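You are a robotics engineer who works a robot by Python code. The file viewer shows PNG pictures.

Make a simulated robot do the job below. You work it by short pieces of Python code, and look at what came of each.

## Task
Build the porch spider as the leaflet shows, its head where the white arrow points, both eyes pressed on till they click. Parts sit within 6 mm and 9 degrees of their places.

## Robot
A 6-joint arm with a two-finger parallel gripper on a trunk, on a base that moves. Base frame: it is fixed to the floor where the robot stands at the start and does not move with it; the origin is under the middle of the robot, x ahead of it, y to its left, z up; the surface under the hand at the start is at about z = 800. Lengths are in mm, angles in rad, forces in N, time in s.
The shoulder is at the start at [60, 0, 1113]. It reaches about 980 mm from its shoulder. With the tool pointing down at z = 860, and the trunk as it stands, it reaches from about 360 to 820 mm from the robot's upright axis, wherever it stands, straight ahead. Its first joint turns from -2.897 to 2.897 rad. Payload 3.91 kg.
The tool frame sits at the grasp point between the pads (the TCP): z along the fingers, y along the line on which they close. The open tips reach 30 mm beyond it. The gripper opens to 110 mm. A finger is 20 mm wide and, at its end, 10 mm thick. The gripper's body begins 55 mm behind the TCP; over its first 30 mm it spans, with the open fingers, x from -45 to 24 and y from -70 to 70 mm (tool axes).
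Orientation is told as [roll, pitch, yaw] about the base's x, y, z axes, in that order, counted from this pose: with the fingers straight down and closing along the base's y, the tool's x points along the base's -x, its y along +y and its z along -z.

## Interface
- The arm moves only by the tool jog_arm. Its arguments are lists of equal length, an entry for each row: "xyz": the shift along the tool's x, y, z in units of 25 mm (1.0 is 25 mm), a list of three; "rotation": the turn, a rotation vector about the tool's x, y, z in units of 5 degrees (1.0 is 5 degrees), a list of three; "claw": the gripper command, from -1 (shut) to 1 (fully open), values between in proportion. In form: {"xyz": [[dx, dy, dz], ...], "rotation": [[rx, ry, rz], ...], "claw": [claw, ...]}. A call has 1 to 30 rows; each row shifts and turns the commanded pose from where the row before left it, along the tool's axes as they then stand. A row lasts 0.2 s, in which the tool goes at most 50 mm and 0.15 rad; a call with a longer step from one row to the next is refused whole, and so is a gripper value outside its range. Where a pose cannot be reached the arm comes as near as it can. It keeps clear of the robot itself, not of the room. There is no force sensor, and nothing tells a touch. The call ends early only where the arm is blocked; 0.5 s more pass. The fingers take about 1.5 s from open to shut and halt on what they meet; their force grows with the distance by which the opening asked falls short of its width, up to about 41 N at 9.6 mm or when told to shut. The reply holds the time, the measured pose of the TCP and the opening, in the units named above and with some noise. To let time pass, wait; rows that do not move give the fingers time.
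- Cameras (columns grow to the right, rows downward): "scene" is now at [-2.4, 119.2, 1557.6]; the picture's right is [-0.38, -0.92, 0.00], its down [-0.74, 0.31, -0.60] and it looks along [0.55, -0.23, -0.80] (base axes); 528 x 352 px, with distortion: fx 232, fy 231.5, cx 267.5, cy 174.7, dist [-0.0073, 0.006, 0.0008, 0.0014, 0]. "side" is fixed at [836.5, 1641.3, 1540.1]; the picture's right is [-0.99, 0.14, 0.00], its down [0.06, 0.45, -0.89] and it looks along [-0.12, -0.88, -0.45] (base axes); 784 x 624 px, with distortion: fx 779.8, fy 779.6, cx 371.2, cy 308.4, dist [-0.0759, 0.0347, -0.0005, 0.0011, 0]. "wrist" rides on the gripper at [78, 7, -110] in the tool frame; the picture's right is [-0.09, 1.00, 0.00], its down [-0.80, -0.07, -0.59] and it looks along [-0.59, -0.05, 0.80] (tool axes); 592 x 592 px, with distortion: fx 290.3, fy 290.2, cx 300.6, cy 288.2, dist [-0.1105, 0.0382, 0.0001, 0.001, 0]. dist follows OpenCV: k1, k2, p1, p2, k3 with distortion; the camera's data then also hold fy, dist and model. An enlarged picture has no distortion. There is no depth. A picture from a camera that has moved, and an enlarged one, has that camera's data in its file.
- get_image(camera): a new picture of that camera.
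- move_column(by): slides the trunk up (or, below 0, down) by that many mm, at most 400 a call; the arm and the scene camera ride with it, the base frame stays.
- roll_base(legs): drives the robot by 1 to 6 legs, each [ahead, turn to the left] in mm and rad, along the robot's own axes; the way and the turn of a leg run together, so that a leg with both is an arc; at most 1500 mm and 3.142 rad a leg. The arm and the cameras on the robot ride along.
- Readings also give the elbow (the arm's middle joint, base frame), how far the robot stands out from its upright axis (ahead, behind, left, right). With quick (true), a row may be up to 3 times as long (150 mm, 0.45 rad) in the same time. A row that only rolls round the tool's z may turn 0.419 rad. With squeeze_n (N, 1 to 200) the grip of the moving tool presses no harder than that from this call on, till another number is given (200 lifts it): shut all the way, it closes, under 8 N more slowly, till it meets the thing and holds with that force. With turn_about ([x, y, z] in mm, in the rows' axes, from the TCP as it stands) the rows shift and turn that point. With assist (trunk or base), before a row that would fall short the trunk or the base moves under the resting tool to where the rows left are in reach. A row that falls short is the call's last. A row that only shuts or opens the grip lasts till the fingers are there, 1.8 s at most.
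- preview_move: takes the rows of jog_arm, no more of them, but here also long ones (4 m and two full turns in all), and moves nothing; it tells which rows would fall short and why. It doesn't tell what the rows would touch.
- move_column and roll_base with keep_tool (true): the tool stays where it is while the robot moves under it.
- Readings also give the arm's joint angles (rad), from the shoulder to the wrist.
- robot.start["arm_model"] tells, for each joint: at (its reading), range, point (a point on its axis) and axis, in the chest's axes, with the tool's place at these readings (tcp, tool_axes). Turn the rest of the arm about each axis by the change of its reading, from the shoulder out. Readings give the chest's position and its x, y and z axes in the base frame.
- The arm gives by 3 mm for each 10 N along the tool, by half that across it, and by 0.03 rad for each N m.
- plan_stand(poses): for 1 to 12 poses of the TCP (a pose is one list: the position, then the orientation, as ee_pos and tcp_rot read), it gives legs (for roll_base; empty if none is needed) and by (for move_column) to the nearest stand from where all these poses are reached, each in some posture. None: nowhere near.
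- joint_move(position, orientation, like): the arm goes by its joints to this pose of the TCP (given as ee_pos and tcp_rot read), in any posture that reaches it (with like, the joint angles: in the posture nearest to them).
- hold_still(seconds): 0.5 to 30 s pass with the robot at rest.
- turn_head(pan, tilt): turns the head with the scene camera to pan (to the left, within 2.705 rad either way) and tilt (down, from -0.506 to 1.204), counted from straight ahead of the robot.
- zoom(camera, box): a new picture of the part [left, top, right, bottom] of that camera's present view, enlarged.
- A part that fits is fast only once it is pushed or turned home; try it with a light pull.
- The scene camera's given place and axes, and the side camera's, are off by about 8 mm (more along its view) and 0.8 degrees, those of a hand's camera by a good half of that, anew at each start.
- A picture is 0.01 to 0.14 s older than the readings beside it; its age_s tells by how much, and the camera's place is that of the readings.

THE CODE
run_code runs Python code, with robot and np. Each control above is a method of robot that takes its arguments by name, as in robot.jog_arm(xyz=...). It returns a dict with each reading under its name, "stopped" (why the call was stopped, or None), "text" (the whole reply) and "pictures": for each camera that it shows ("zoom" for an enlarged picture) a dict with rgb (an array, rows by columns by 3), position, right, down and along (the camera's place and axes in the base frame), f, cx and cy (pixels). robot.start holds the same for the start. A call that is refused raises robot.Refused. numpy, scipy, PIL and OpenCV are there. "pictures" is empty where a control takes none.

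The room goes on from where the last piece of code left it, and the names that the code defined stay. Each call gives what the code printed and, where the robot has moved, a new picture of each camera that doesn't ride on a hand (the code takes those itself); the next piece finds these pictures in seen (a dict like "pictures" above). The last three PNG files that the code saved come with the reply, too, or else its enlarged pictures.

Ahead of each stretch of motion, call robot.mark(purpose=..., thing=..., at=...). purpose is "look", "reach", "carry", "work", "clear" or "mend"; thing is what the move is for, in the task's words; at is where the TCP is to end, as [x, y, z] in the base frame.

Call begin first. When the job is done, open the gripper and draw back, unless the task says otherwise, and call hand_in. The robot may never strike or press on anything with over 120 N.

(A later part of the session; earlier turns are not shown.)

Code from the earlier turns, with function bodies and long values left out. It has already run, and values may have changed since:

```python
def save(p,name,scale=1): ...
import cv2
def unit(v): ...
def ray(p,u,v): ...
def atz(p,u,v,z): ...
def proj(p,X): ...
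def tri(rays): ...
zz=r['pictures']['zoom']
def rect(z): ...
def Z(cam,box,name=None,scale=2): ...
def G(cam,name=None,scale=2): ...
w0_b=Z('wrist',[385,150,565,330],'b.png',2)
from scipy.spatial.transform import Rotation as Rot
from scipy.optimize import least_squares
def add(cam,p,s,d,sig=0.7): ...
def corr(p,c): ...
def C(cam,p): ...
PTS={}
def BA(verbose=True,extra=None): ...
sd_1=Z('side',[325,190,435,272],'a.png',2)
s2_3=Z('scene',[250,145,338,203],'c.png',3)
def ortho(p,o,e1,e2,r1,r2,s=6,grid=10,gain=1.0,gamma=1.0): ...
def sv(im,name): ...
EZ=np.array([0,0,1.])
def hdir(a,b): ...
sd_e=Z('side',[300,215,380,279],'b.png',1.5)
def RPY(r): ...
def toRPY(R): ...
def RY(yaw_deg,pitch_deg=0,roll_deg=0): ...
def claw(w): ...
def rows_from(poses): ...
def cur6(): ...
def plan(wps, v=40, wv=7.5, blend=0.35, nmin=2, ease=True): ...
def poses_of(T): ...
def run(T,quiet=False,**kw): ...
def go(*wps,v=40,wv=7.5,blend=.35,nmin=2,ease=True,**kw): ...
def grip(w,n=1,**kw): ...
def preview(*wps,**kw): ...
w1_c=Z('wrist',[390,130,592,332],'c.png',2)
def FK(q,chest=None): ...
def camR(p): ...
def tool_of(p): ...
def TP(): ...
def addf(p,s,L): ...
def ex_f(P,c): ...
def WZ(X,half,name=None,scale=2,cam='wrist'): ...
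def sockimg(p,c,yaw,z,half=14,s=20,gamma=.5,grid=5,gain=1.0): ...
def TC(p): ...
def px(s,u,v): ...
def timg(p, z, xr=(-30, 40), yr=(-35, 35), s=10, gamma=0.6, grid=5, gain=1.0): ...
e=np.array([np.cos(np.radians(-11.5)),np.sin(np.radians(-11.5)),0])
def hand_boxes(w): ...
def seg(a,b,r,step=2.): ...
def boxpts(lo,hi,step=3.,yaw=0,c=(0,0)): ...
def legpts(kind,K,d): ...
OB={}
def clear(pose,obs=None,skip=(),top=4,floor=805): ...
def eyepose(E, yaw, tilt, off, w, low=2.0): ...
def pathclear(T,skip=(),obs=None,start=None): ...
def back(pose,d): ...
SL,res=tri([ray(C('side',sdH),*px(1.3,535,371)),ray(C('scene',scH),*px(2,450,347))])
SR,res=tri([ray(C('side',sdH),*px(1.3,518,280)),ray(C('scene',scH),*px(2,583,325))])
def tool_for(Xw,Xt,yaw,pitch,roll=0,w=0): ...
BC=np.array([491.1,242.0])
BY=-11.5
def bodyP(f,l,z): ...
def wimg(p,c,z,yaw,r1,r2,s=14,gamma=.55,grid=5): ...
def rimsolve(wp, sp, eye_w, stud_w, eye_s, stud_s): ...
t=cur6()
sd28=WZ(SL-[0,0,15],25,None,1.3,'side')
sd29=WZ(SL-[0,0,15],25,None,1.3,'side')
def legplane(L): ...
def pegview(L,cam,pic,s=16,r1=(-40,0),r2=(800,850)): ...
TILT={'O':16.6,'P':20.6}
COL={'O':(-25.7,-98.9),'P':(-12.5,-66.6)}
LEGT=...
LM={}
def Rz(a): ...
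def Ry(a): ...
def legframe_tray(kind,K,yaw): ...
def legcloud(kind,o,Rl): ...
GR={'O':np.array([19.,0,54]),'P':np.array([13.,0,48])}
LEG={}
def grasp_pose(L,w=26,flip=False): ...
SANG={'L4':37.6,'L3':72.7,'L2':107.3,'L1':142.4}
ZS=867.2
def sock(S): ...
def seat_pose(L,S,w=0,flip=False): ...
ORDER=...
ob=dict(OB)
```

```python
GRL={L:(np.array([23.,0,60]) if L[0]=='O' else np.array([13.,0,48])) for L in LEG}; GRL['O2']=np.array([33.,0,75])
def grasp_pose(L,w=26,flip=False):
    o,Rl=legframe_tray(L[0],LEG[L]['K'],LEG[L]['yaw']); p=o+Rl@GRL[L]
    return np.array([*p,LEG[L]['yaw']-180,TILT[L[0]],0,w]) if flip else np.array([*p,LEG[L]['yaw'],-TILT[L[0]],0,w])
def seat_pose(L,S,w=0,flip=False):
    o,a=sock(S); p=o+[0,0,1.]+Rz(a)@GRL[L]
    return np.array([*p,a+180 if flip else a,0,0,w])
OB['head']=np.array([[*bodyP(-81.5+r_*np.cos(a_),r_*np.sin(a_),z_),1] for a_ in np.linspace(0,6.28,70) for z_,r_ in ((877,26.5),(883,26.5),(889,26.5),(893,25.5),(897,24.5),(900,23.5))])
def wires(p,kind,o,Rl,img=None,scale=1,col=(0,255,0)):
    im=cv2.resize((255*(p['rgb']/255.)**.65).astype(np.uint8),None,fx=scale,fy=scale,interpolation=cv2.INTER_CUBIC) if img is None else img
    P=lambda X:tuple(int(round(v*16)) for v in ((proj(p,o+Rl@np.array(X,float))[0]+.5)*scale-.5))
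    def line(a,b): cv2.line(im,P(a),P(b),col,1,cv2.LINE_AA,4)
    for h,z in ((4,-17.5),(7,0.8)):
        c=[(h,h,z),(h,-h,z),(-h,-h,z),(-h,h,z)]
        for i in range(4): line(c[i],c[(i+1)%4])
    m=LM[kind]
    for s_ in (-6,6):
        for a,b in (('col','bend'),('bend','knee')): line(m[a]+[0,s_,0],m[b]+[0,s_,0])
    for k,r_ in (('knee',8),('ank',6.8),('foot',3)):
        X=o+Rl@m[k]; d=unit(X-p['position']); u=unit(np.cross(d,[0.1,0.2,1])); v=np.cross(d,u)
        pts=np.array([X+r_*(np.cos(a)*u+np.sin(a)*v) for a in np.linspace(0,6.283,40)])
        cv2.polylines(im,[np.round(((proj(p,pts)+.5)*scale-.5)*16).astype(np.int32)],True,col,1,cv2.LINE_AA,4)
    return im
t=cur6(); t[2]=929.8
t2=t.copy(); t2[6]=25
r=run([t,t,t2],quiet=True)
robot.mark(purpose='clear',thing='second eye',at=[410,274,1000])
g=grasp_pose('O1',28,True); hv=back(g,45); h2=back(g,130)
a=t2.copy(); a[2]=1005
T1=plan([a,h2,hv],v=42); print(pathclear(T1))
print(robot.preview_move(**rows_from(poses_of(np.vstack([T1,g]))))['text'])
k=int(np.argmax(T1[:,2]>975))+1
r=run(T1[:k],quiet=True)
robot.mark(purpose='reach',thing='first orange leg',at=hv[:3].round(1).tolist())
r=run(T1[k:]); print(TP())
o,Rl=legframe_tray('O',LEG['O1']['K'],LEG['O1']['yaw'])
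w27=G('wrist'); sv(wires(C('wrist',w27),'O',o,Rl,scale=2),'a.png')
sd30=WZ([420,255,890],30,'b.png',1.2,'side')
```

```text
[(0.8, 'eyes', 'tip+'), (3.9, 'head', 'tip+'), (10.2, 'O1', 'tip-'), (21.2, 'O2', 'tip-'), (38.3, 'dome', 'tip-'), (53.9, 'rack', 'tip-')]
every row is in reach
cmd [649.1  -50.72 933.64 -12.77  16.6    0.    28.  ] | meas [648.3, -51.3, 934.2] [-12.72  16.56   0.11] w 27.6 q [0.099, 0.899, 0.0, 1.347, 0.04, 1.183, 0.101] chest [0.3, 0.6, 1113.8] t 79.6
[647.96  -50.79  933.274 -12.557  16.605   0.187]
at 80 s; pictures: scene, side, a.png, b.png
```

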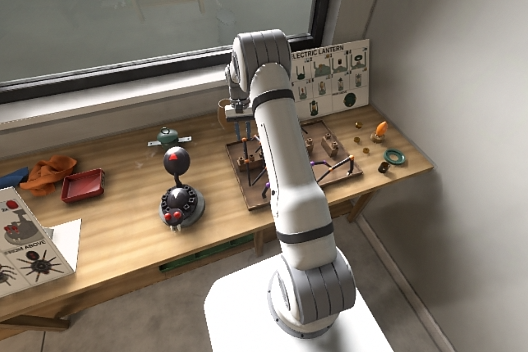

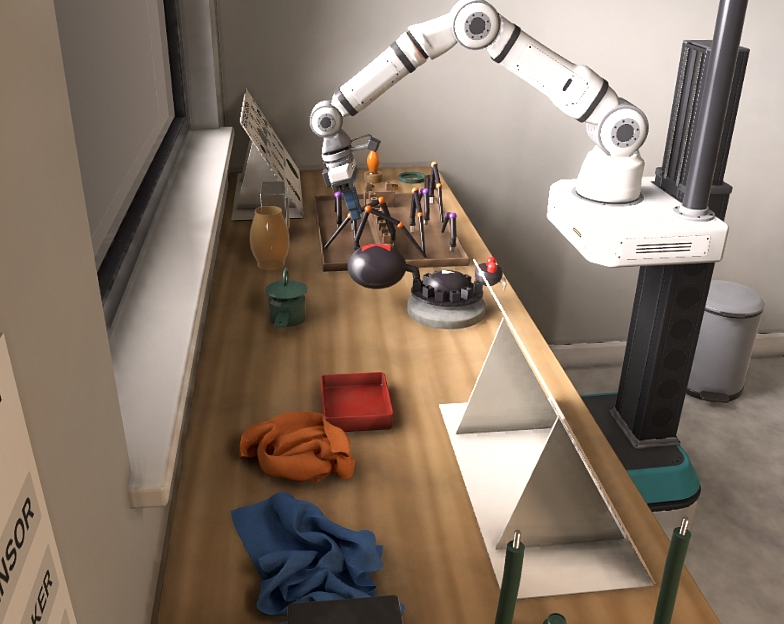

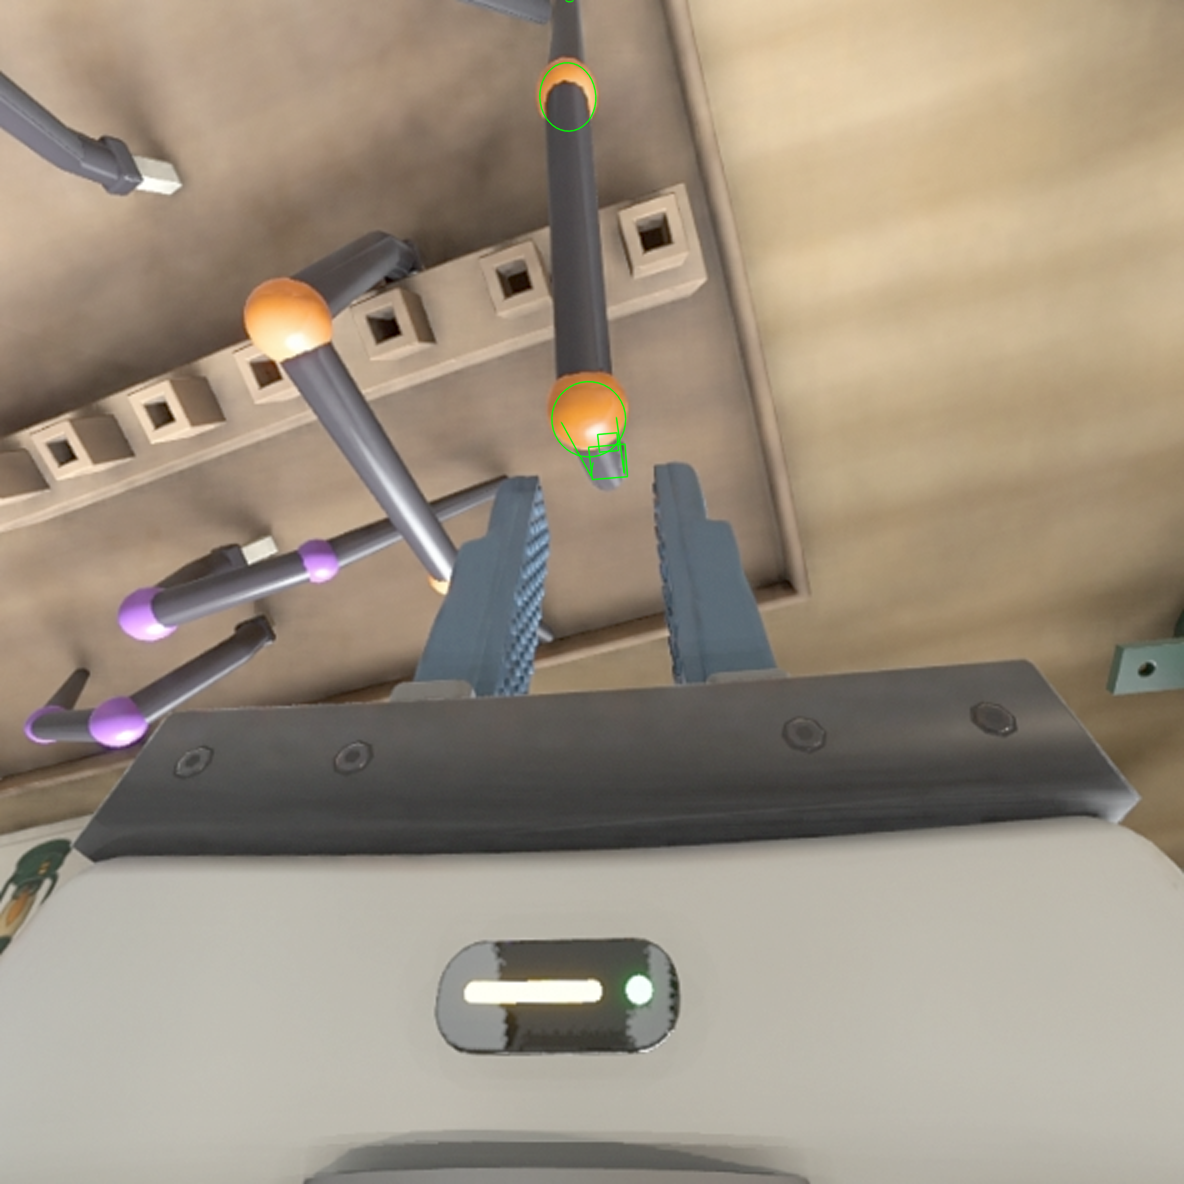

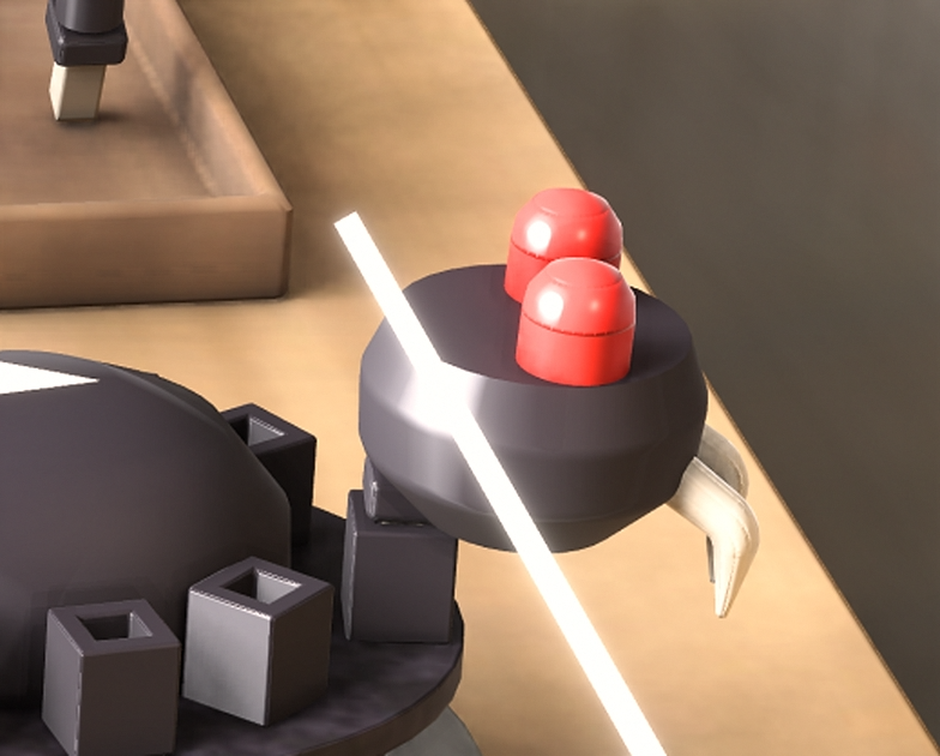

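```python
def ballfit(p,X,kind,R=8.3):
    # p: calibrated picture; returns the ray to the ball's centre and its angular radius
    rgb=p['rgb'].astype(np.uint8); hsv=cv2.cvtColor(rgb,cv2.COLOR_RGB2HSV).astype(float)
    c=proj(p,X)[0]; d0=np.array(X)-p['position']; dist=np.linalg.norm(d0); d0/=dist
    u=unit(np.cross(d0,[.1,.2,1])); v=np.cross(d0,u); a0=R/dist
    g=np.linspace(-1.9,1.9,190)*a0; A,B=np.meshgrid(g,g)
    D=d0+A[...,None]*u+B[...,None]*v
    uv=proj(p,p['position']+D.reshape(-1,3)*100).reshape(190,190,2).astype(np.float32)
    im=cv2.remap(rgb,uv[...,0],uv[...,1],cv2.INTER_LINEAR); f=im.astype(float)
    if kind=='O': m=(f[...,0]-f[...,2])/(f[...,0]+20)>.58
    else: m=(f[...,2]-f[...,1])/(f[...,2]+20)>.25
    nlab,lab,st,ce=cv2.connectedComponentsWithStats(m.astype(np.uint8))
    keep=[i for i in range(1,nlab) if st[i,4]>60 and np.hypot(*(ce[i]-95))<62]
    m=np.isin(lab,keep).astype(np.uint8)
    pts=np.vstack([c_[:,0] for c_ in cv2.findContours(m,cv2.RETR_EXTERNAL,cv2.CHAIN_APPROX_NONE)[0]]).astype(float)
    hull=cv2.convexHull(pts.astype(np.float32)); pts=np.array([q for q in pts if cv2.pointPolygonTest(hull,tuple(q),True)<1.0])
    (cx,cy),r0=cv2.minEnclosingCircle(pts.astype(np.float32))
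    s=least_squares(lambda x:np.hypot(pts[:,0]-x[0],pts[:,1]-x[1])-x[2],[cx,cy,r0],loss='cauchy',f_scale=.7).x
    st_=g[1]-g[0]; d=unit(d0+(g[0]+s[0]*st_)*u+(g[0]+s[1]*st_)*v)
    cv2.circle(im,(int(s[0]*16),int(s[1]*16)),int((s[2]+.5)*16),(0,255,0),1,cv2.LINE_AA,4)
    return (p['position'],d),(s[2]+.5)*st_*dist,im
def onz(r_,z): return r_[0]+r_[1]*(z-r_[0][2])/r_[1][2]
Kp=o+Rl@LM['O']['knee']; Ap=o+Rl@LM['O']['ank']
wk=WZ(Kp,50); wa=WZ(Ap,50)
rk,r1,i1=ballfit(C('wrist',wk),Kp,'O'); ra,r2,i2=ballfit(C('wrist',wa),Ap,'O',7)
Km,Am=onz(rk,Kp[2]),onz(ra,Ap[2]); print(Km,Am,r1,r2,np.degrees(np.arctan2(*(Am-Km)[1::-1])))
sv(np.hstack([i1,i2]),'a.png')
tnow=tool_of(wk)[0]
g=grasp_pose('O1',26,True); dl=(Km-Kp)-(tnow-cur6()[:3]); dl[2]=0; print('shift',dl); g[:3]+=dl
robot.mark(purpose='reach',thing='first orange leg',at=g[:3].round(1).tolist())
r=go(back(g,25),g,v=14); print(TP())
w28=WZ(g[:3],110)
sv(np.hstack([timg(w28,z,(-30,60),(-30,30),s=8) for z in (-27.4,0,20)]),'b.png')
```

```text
[614.18  -42.805 925.346] [543.243 -26.756 889.246] 8.654066330416928 7.17007887731484 167.25159988315366
shift [-0.956  0.545  0.   ]
cmd [635.6  -47.33 890.52 -12.77  16.6    0.    26.  ] | meas [635.1, -48.0, 891.7] [-12.72  16.62   0.11] w 26.5 q [0.096, 0.939, 0.0, 1.407, 0.044, 1.086, 0.099] chest [0.5, 0.6, 1113.8] t 81.1
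[636.346 -49.201 890.878 -12.466  16.59    0.257]
at 81 s; pictures: scene, side, a.png, b.png
```

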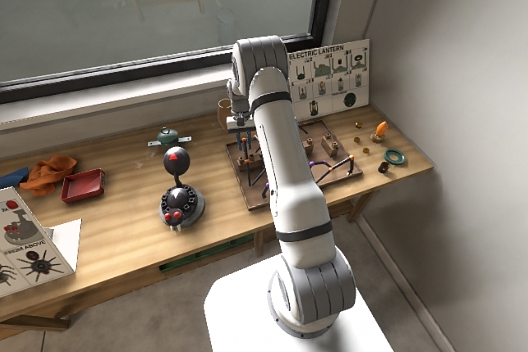

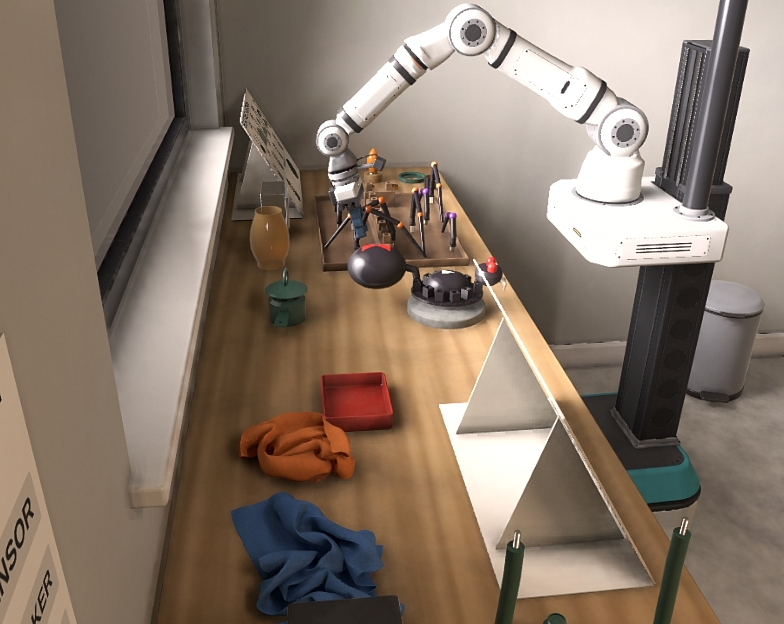

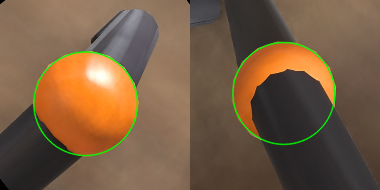

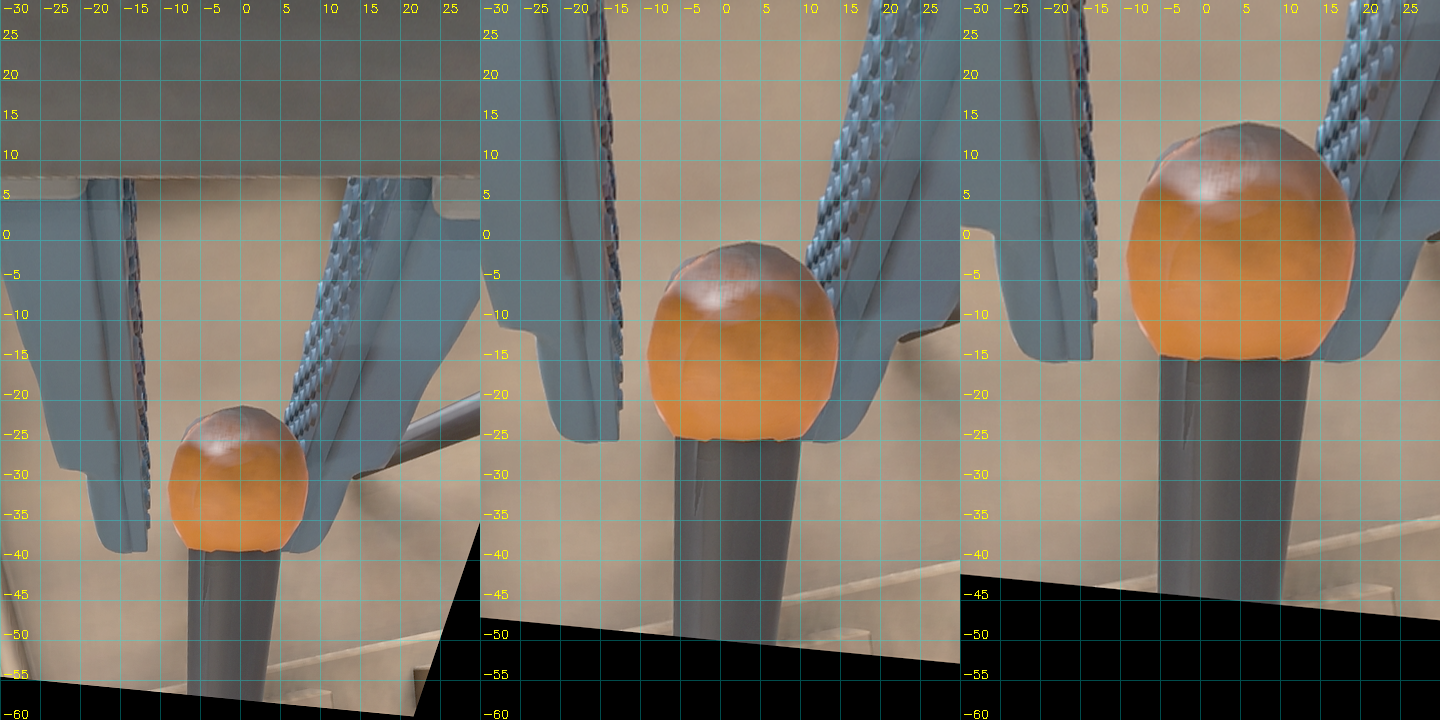

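```python
def inhand(L,flip,show=None):
    # knee and ankle in the tool frame, at the model's depth
    out=[];ims=[]
    Rt=np.diag([1.,-1,-1]) if flip else np.diag([-1.,1,-1])
    full=TC(G('wrist'))
    for k,R_ in (('knee',8.5),('ank',7.1)):
        X=Rt@(LM[L[0]][k]-GRL[L]); u,v=proj(full,X)[0]; h=70
        u=np.clip(u,h,592-h); v=np.clip(v,h,592-h)
        z=TC(Z('wrist',[int(u-h),int(v-h),int(u+h),int(v+h)]))
        try:
            r_,rad,im=ballfit(z,X,L[0],R_); out.append((k,X.round(1),onz(r_,X[2]).round(2),round(rad,2))); ims.append(im)
        except Exception as ex: out.append((k,'not seen'))
    if show and ims: sv(np.hstack(ims),show)
    return out
print(inhand('O1',True))
r=grip(0)
print(inhand('O1',True,'a.png'))
from scipy.spatial import cKDTree
def carried(pose,L,flip):
    R=RY(*pose[3:6]); Rt=np.diag([1.,-1,-1]) if flip else np.diag([-1.,1,-1])
    Rl=R@Rt; return np.array(pose[:3])-Rl@GRL[L],Rl
def legclear(T,L,flip,skip=()):
    P=np.vstack([cur6(),T]); out={}
    for i,(a,b) in enumerate(zip(P[:-1],P[1:])):
        for s_ in (.5,1):
            Q=legcloud(L[0],*carried(a+(b-a)*s_,L,flip))[::2]
            for k,O in OB.items():
                if k==L or k in skip: continue
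                d,ix=cKDTree(O[:,:3]).query(Q[:,:3]); d=(d-Q[:,3]-O[ix,3]).min()
                if k not in out or d<out[k][0]: out[k]=(round(float(d),1),i)
    return sorted([(v[0],k,v[1]) for k,v in out.items()])[:6]
OB['leaflet']=np.vstack([seg([536+0,581,1067],[430,560,800],3),seg([536,581,1067],[520,900,1067],3)])
c0=cur6(); sp=seat_pose('O1','R1',0,True); hov=sp.copy(); hov[2]+=19+8; hov[:3]+=[1.2,-.5,0]
a=c0.copy(); a[2]+=75; b=np.array([560,30,1010,-5,8,0,0]); top=hov.copy(); top[2]+=55
T=plan([a,b,top,hov],v=36,wv=6); print(pathclear(T,skip=['O1'])); print(legclear(T,'O1',True))
print(robot.preview_move(**rows_from(poses_of(T)))['text'])
```

```text
[('knee', array([ 29.9,   0. , -27.4]), array([ 31.56,   0.47, -27.44]), np.float64(8.61)), ('ank', array([91.1,  0. , 28.5]), array([90.28,  0.44, 28.47]), np.float64(7.18))]
cmd [635.6  -47.33 890.52 -12.77  16.6    0.     0.  ] | meas [635.3, -46.8, 890.8] [-12.72  16.62   0.11] w 11.0 q [0.096, 0.937, 0.0, 1.408, 0.044, 1.084, 0.099] chest [0.4, 0.6, 1113.8] t 81.8
[('knee', array([ 29.9,   0. , -27.4]), array([ 31.51,   0.2 , -27.44]), np.float64(8.67)), ('ank', array([91.1,  0. , 28.5]), array([90.54,  0.28, 28.47]), np.float64(7.21))]
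[(25.8, 'eyes', 'tip+'), (29.2, 'head', 'tip+'), (29.7, 'O2', 'fin-'), (29.8, 'rack', 'tip-'), (52.1, 'dome', 'tip+'), (58.0, 'P3', 'tip-')]
[(4.7, 'O3', 0), (7.3, 'dome', 14), (19.3, 'head', 14), (26.0, 'wallL', 0), (28.2, 'rack', 0), (33.2, 'eyes', 14)]
every row is in reach
at 82 s; pictures: scene, side, a.png
```

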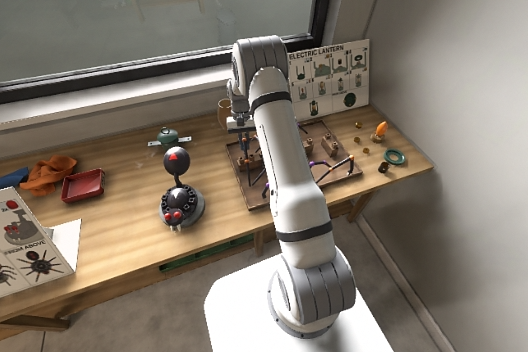

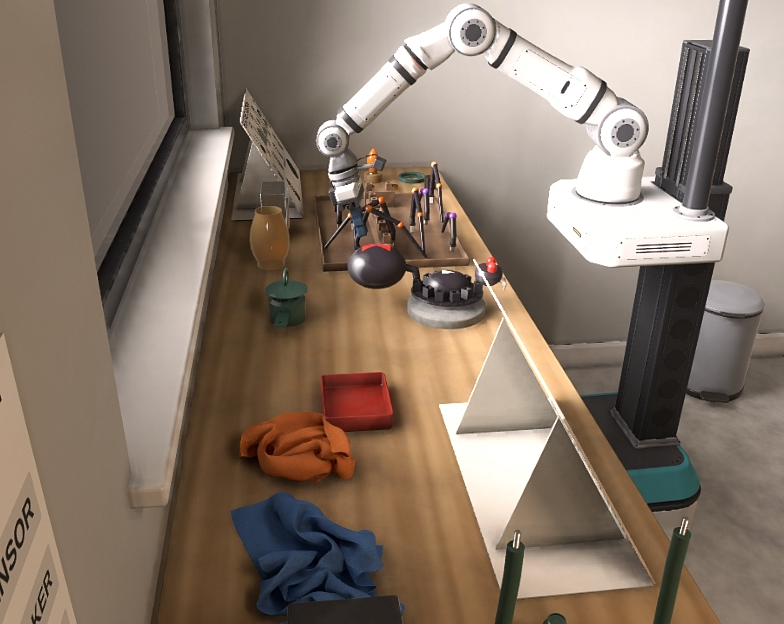

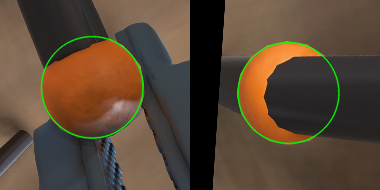

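```python
a[1]+=6
T=plan([a,b,top,hov],v=36,wv=6)
robot.mark(purpose='carry',thing='first orange leg',at=hov[:3].round(1).tolist())
r=run(T); print(TP()); del OB['O1']
print(inhand('O1',True))
So,Sa=sock('R1')
sd31=WZ(So+[0,0,15],25,'a.png',1.3,'side')
sc31=WZ(So+[0,0,15],22,'b.png',2,'scene')
w29=WZ(So,110,'c.png',1.6)
```

```text
cmd [429.17 210.57 955.2   26.1    0.     0.     0.  ] | meas [429.4, 211.4, 951.7] [26.24  0.06  0.06] w 11.0 q [-0.518, 0.443, 0.0, 2.168, 0.002, 0.532, 0.061] chest [0.3, 0.7, 1113.8] t 85.2
[429.066 212.034 952.168  26.22    0.011   0.134]
[('knee', array([ 29.9,   0. , -27.4]), array([ 31.35,   0.16, -27.44]), np.float64(8.74)), ('ank', array([91.1,  0. , 28.5]), array([90.51,  0.25, 28.47]), np.float64(7.22))]
at 85 s; pictures: scene, side, a.png, b.png, c.png
```

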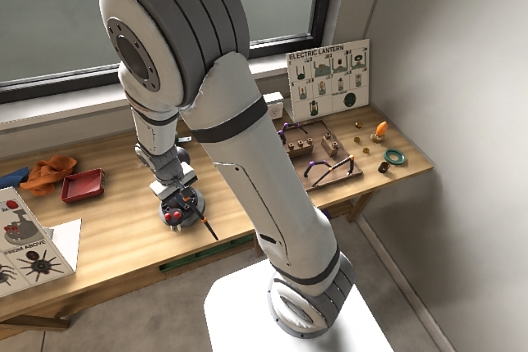

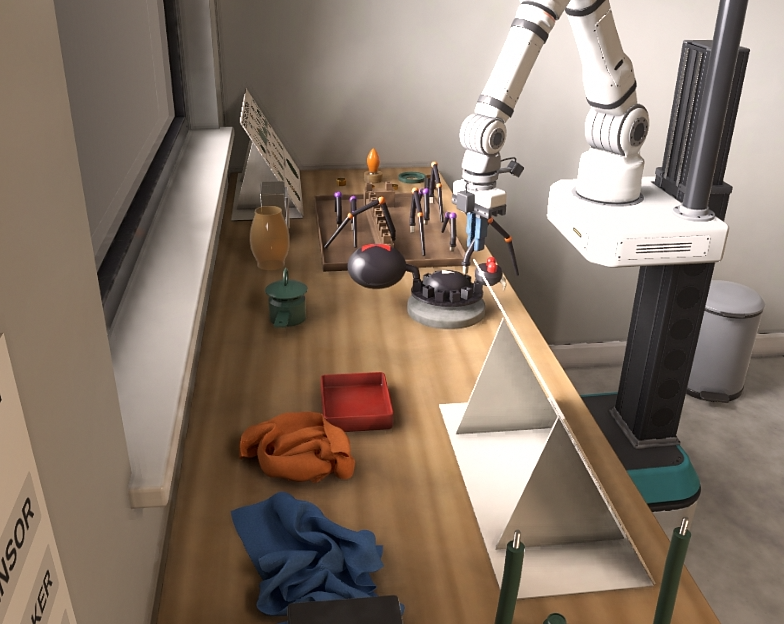

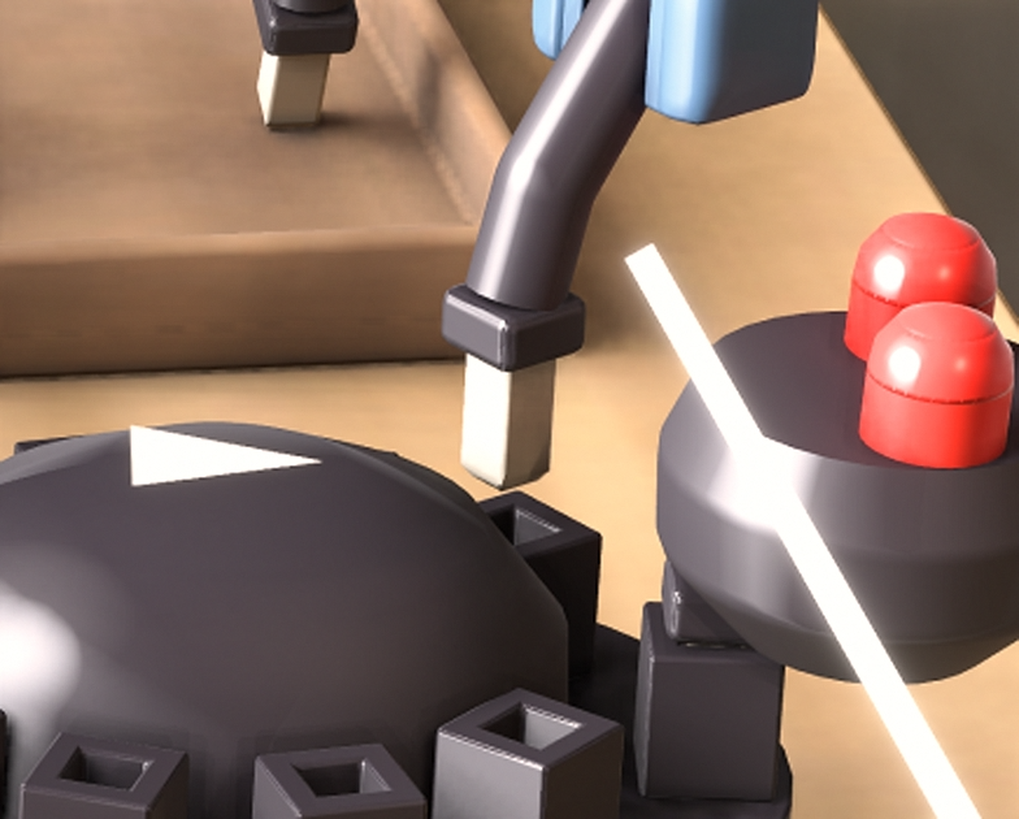

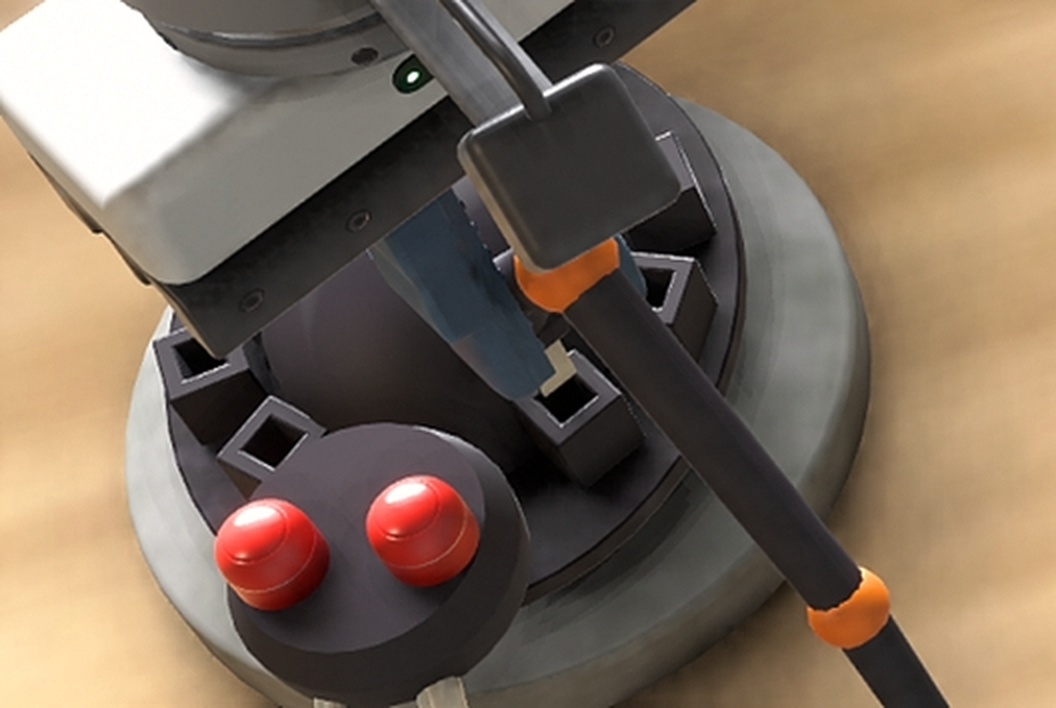

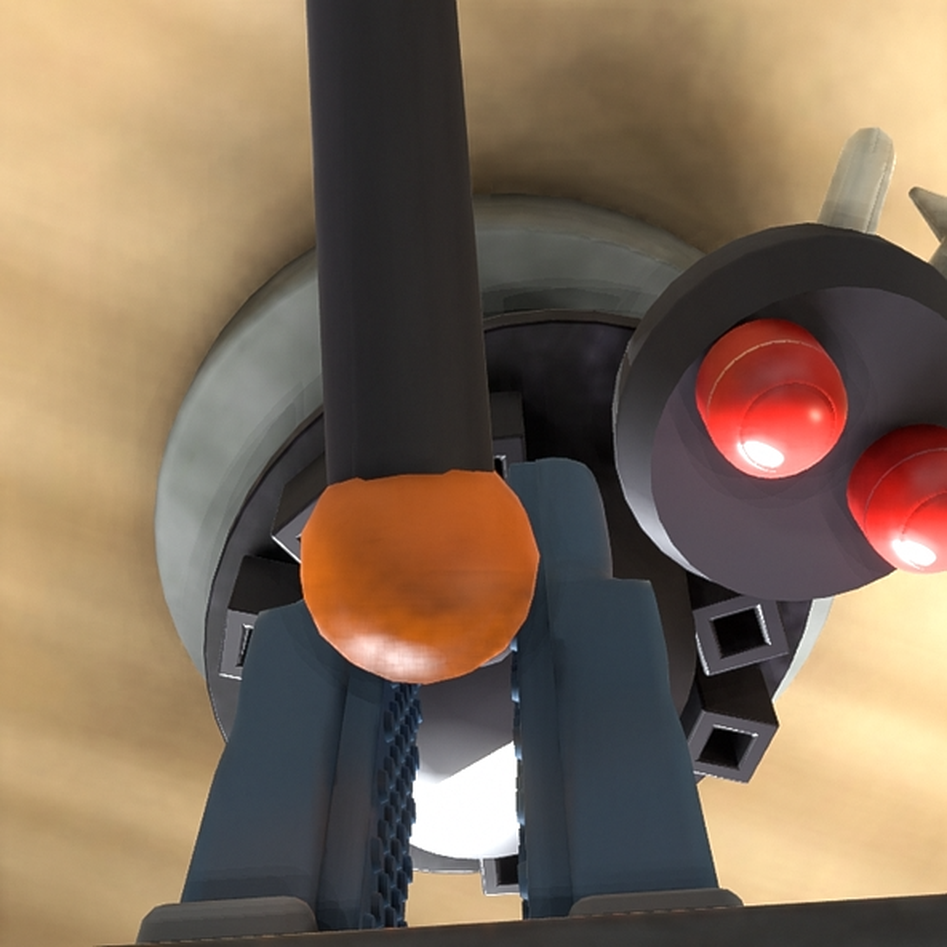

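```python
def reloff(S,views,h0=8):
    # views: (cam,pic,scale,{socket corners},{peg corners}); keys (su,sv,half[,z]); returns the peg shoulder's offset in the socket's axes
    So,a=sock(S); R=Rz(a); data=[]
    for cam,pic,s,sc,pc in views:
        p=C(cam,pic)
        dd=np.array([np.array(px(s,*uv))-proj(p,So+R@[k[0]*k[2],k[1]*k[2],0])[0] for k,uv in sc.items()]); d=dd.mean(0)
        mm=np.linalg.norm(So-p['position'])/p['f']
        print(cam,'socket px shift',d.round(1),'spread mm',(dd.std(0)*mm).round(2))
        data.append((p,s,d,pc,mm))
    def f(x): return np.concatenate([(proj(p,So+R@(x+[k[0]*k[2],k[1]*k[2],k[3] if len(k)>3 else 0]))[0]+d-np.array(px(s,*uv)))*mm for p,s,d,pc,mm in data for k,uv in pc.items()])
    s=least_squares(f,[0,0,h0]); print('res mm',s.fun.round(2)); return s.x,R@s.x
off,offw=reloff('R1',[('side',sd31,1.3,{(1,1,8.2):(517,491),(1,-1,8.2):(601,533),(1,1,4.9):(513,506),(1,-1,4.9):(564,530)},{(-1,1,3.85):(461,458),(-1,-1,3.85):(503,484),(1,-1,3.85):(551,467)}),
  ('scene',sc31,2,{(1,-1,8.2):(560,446),(1,1,8.2):(618,392),(-1,1,8.2):(571,349),(1,1,4.9):(597,394),(1,-1,4.9):(561,424)},{(1,1,3.85):(577,372),(1,-1,3.85):(543,395)})])
print(off,offw)
u_=Rz(Sa)[:,0]
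sv(np.hstack([ortho(C('side',sd31),So*[1,1,0],-e,EZ,(-15,15),(860,910),s=16,gamma=.7,grid=5),timg(w29,952-867.2,(-45,5),(-15,15),s=16,gamma=.45)]),'a.png')
```

```text
side socket px shift [0.7 0.3] spread mm [0.09 0.19]
scene socket px shift [1.2 0.2] spread mm [0.57 0.28]
res mm [ 0.43  0.36  0.04 -0.27 -0.14  0.13 -0.34 -0.35  0.38 -0.02]
[-1.104 -0.085  9.08 ] [0.955 0.562 9.08 ]
at 85 s; pictures: a.png
```

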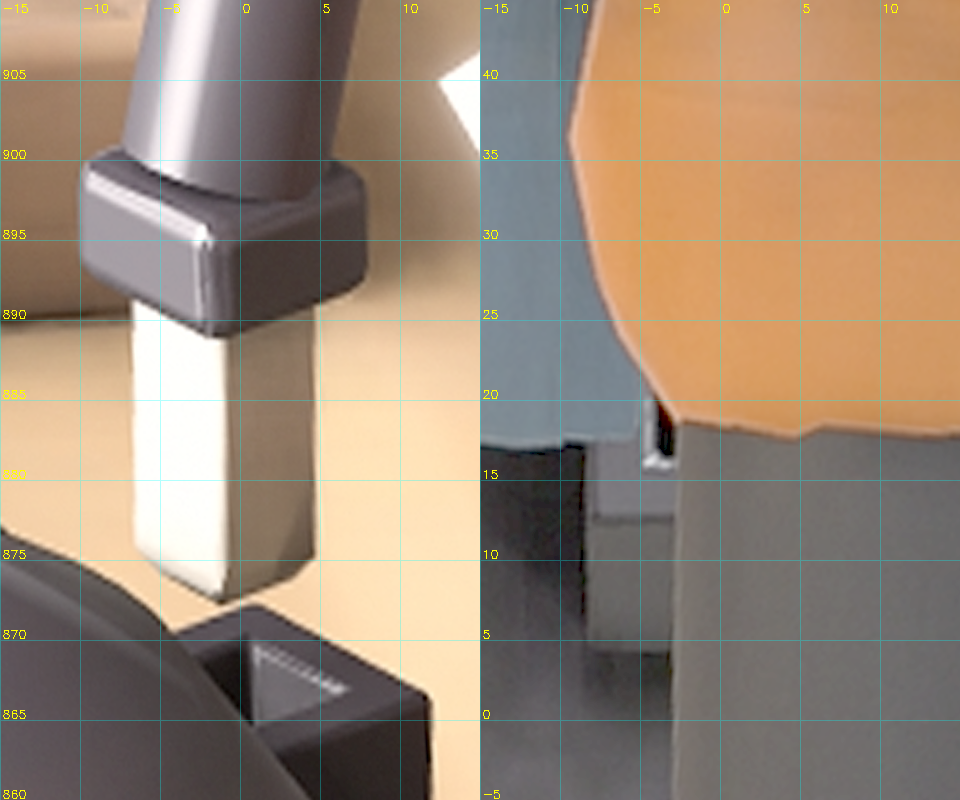

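```python
robot.mark(purpose='work',thing='first orange leg',at=seat_pose('O1','R1',0,True)[:3].round(1).tolist())
t=cur6(); t[:3]+=1.35*u_; a=t.copy(); a[2]-=3.5; t[2]-=13
r=go(a,t,v=4)
sd32=WZ(So+[0,0,15],25,None,1.3,'side')
sv(ortho(C('side',sd32),So*[1,1,0],-e,EZ,(-20,20),(855,900),s=16,gamma=.7,grid=5),'a.png')
```

```text
cmd [427.96 209.98 942.2   26.1    0.     0.     0.  ] | meas [427.1, 210.4, 941.5] [26.13  0.   -0.06] w 11.0 q [-0.522, 0.466, 0.0, 2.178, -0.002, 0.497, 0.066] chest [0.3, 0.7, 1113.8] t 86.3
at 86 s; pictures: scene, side, a.png
```

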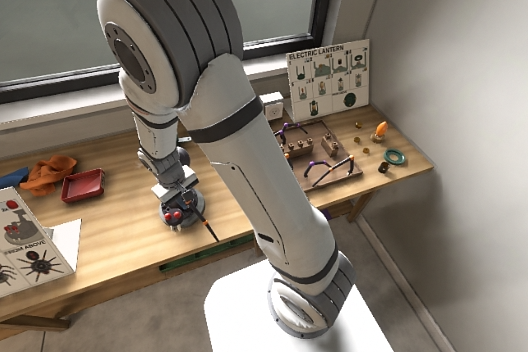

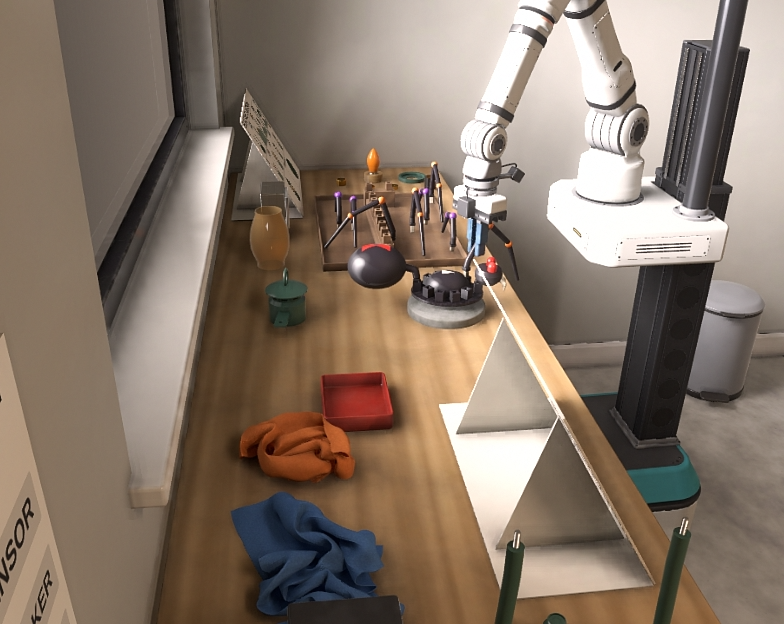

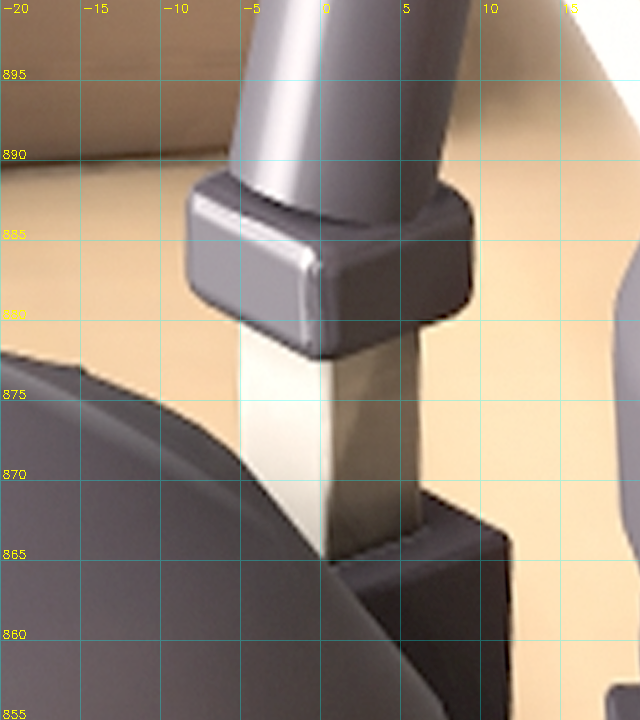

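```python
t=cur6(); t[2]=926.3
r=go(t,v=5)
sd33=WZ(So+[0,0,15],25,None,1.3,'side')
sv(ortho(C('side',sd33),So*[1,1,0],-e,EZ,(-20,20),(855,900),s=16,gamma=.6,grid=5),'a.png')
print(inhand('O1',True))
OB['mR1']=legcloud('O',So+[0,0,1],Rz(Sa))
t=cur6(); t[6]=18; print(clear(t))
sc33=WZ([540,-110,860],55,'b.png',2,'side')
```

```text
cmd [427.96 209.98 926.3   26.1    0.     0.     0.  ] | meas [426.0, 210.2, 928.0] [26.13 -0.34  0.06] w 11.0 q [-0.518, 0.496, 0.0, 2.185, 0.003, 0.454, 0.059] chest [-0.4, 0.6, 1114.0] t 87.5
[('knee', array([ 29.9,   0. , -27.4]), array([ 31.37,   0.15, -27.44]), np.float64(8.72)), ('ank', array([91.1,  0. , 28.5]), array([90.51,  0.24, 28.47]), np.float64(7.22))]
[(2.0, 'mR1', 'tip+'), (5.6, 'head', 'tip+'), (13.0, 'eyes', 'tip+'), (31.6, 'dome', 'tip+')]
at 88 s; pictures: scene, side, a.png, b.png
```

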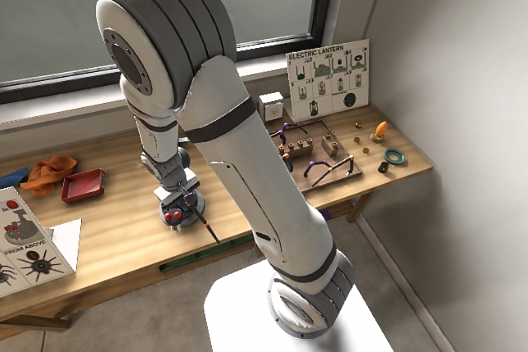

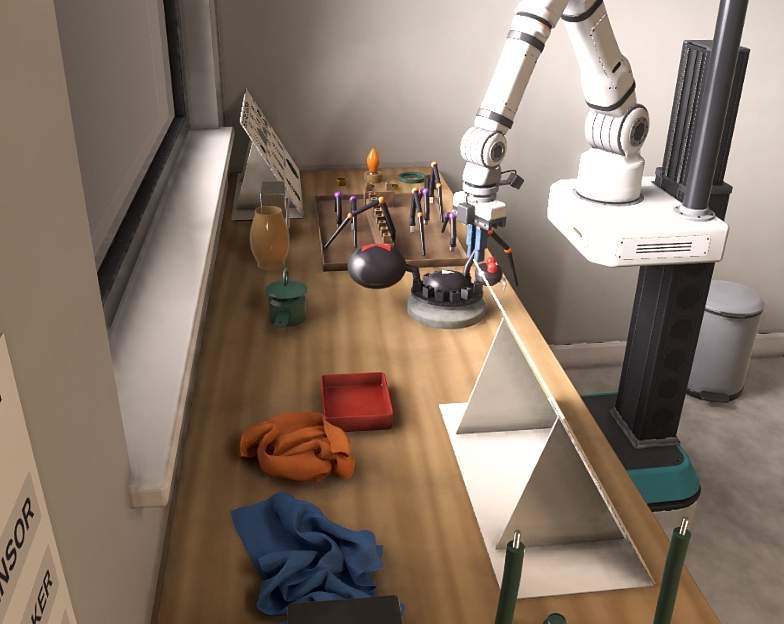

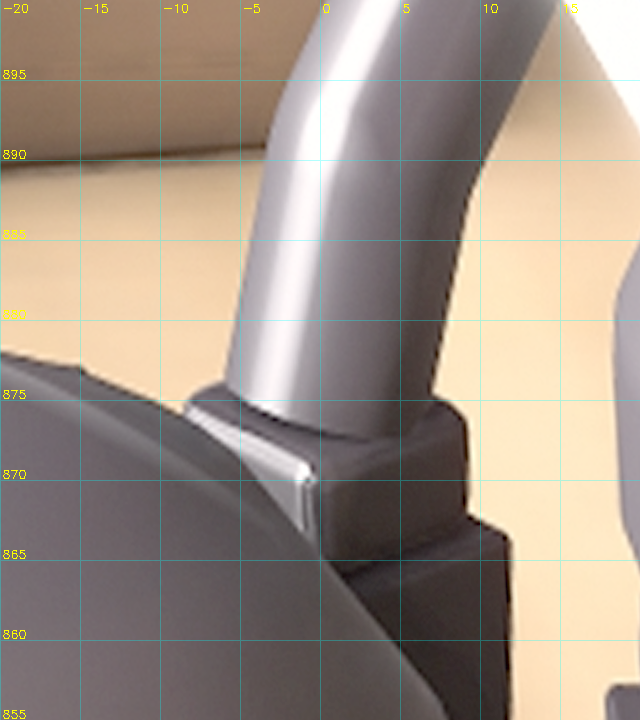

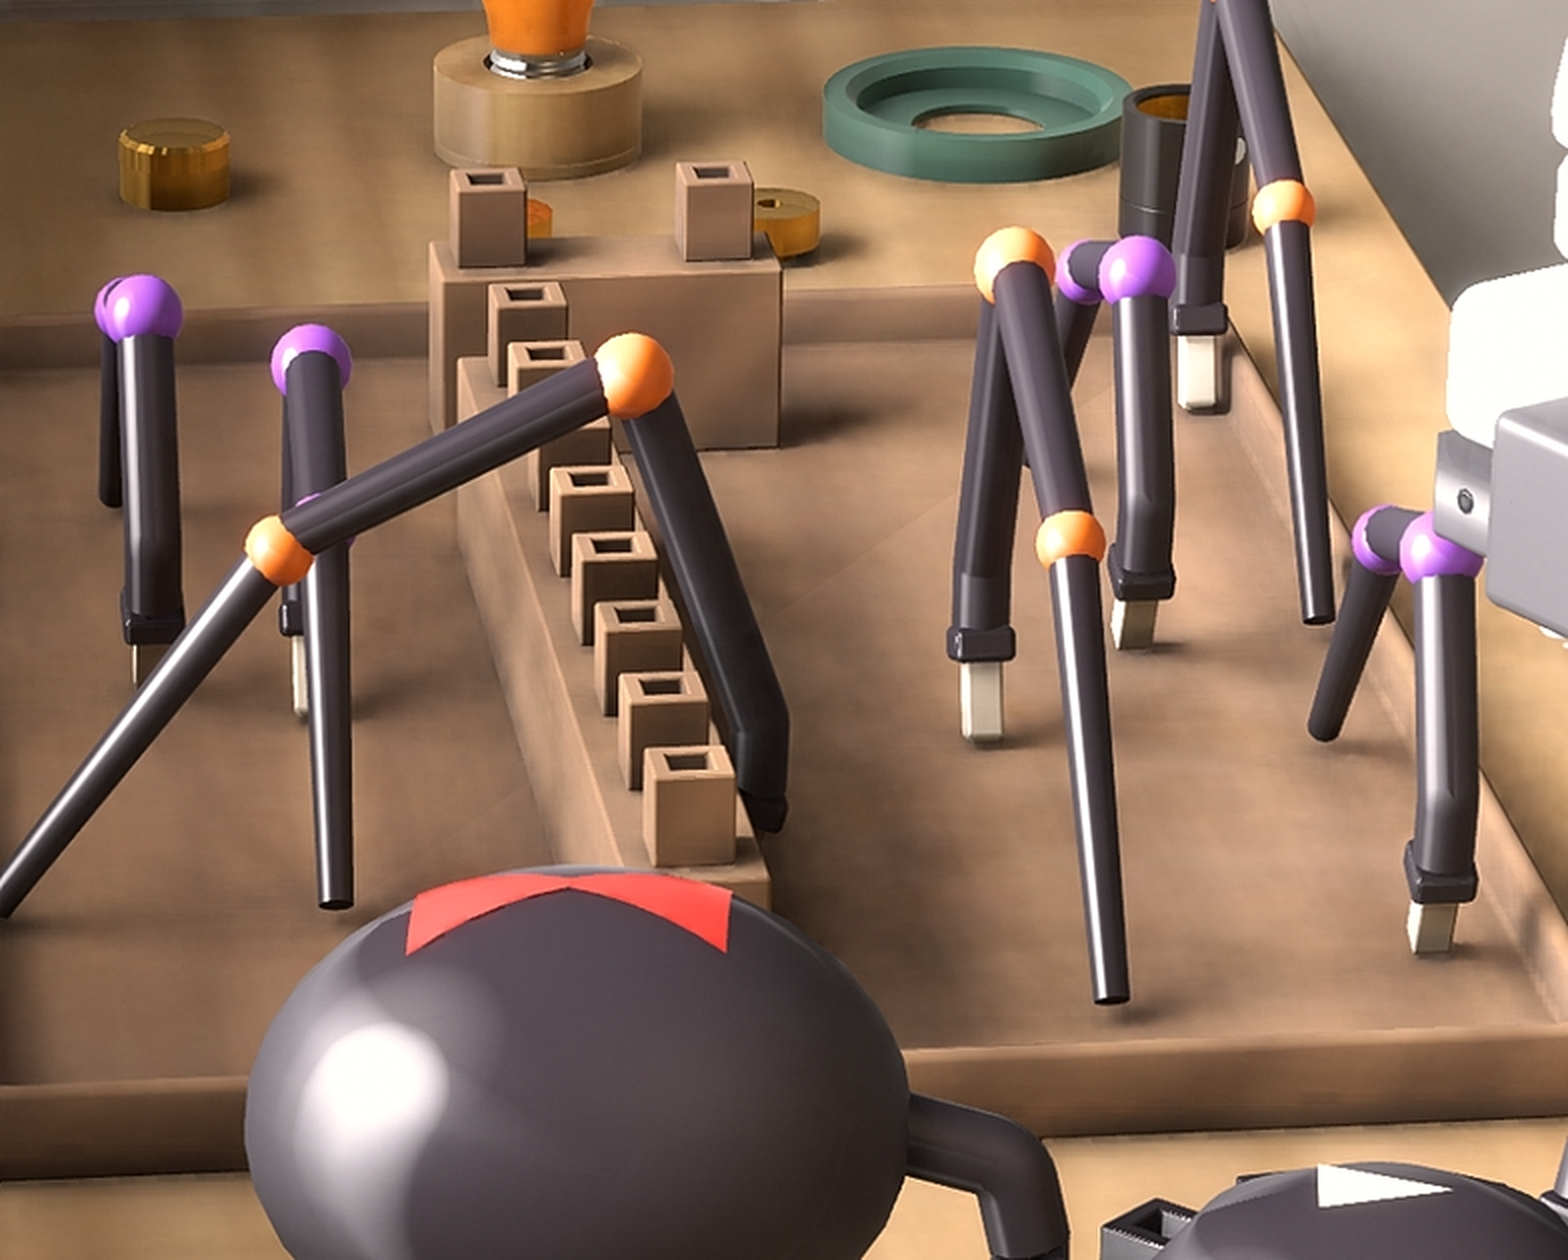

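```python
NAMES={'O1':'first orange leg','O2':'second orange leg','O3':'third orange leg','O4':'fourth orange leg','P1':'first purple leg','P2':'second purple leg','P3':'third purple leg','P4':'fourth purple leg'}
def release_and_next(prev,L,w_open=20,w=28,zup=1015,via=(),dry=False,hb=45,h2b=120,relax=1.5):
    t=cur6(); t[2]+=relax; t2=t.copy(); t2[6]=w_open
    g=grasp_pose(L,w); hv=back(g,hb); h2=back(g,h2b); a=t2.copy(); a[2]=zup
    if not dry:
        robot.mark(purpose='clear',thing=NAMES[prev],at=a[:3].round(1).tolist())
        run([t,t2],quiet=True)
    T1=plan([a,*via,h2,hv],v=42,wv=8.2); print(len(T1),pathclear(T1))
    if dry:
        P=np.vstack([T1,g]); P=P[np.unique(np.linspace(0,len(P)-1,min(30,len(P))).astype(int))]
        print(robot.preview_move(**rows_from(poses_of(P)))['text']); return
    robot.mark(purpose='reach',thing=NAMES[L],at=g[:3].round(1).tolist())
    run(T1); print(TP())
def hover_measure(L):
    o,Rl=legframe_tray(L[0],LEG[L]['K'],LEG[L]['yaw']); Kp=o+Rl@LM[L[0]]['knee']
    wz=WZ((o+Kp)/2,120); sv(wires(C('wrist',wz),L[0],o,Rl,scale=1.7),'a.png')
    wk=WZ(Kp,50); rk,r1,i1=ballfit(C('wrist',wk),Kp,L[0],8.5); Km=onz(rk,Kp[2]); sv(i1,'b.png')
    dl=(Km-Kp)-(tool_of(wk)[0]-cur6()[:3]); dl[2]=0
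    print('knee',Km,'model',Kp,'r',round(r1,2),'shift',dl); return dl
release_and_next('O1','O2',dry=True)
release_and_next('O1','O2')
dl=hover_measure('O2')
```

```text
13 [(-6.0, 'mR1', 'tip+'), (8.5, 'O2', 'tip-'), (15.0, 'head', 'tip+'), (20.4, 'eyes', 'tip+'), (35.6, 'dome', 'tip+'), (50.2, 'rack', 'tip+')]
every row is in reach
13 [(3.0, 'mR1', 'tip+'), (6.7, 'head', 'tip+'), (8.5, 'O2', 'tip-'), (12.0, 'eyes', 'tip+'), (36.7, 'dome', 'tip+'), (50.2, 'rack', 'tip+')]
cmd [548.32 -97.9  950.93  -1.61 -16.6   -0.    28.  ] | meas [549.7, -97.3, 950.4] [ -1.49 -16.67   0.06] w 27.1 q [0.222, 0.492, 0.0, 2.121, 0.236, 0.25, -0.419] chest [0.3, 0.6, 1113.8] t 91.6
[548.506 -98.324 951.145  -1.232 -16.748  -0.019]
knee [574.673 -99.037 925.402] model [576.666 -98.695 925.402] r 8.56 shift [-2.18   0.082  0.   ]
at 92 s; pictures: scene, side, a.png, b.png
```

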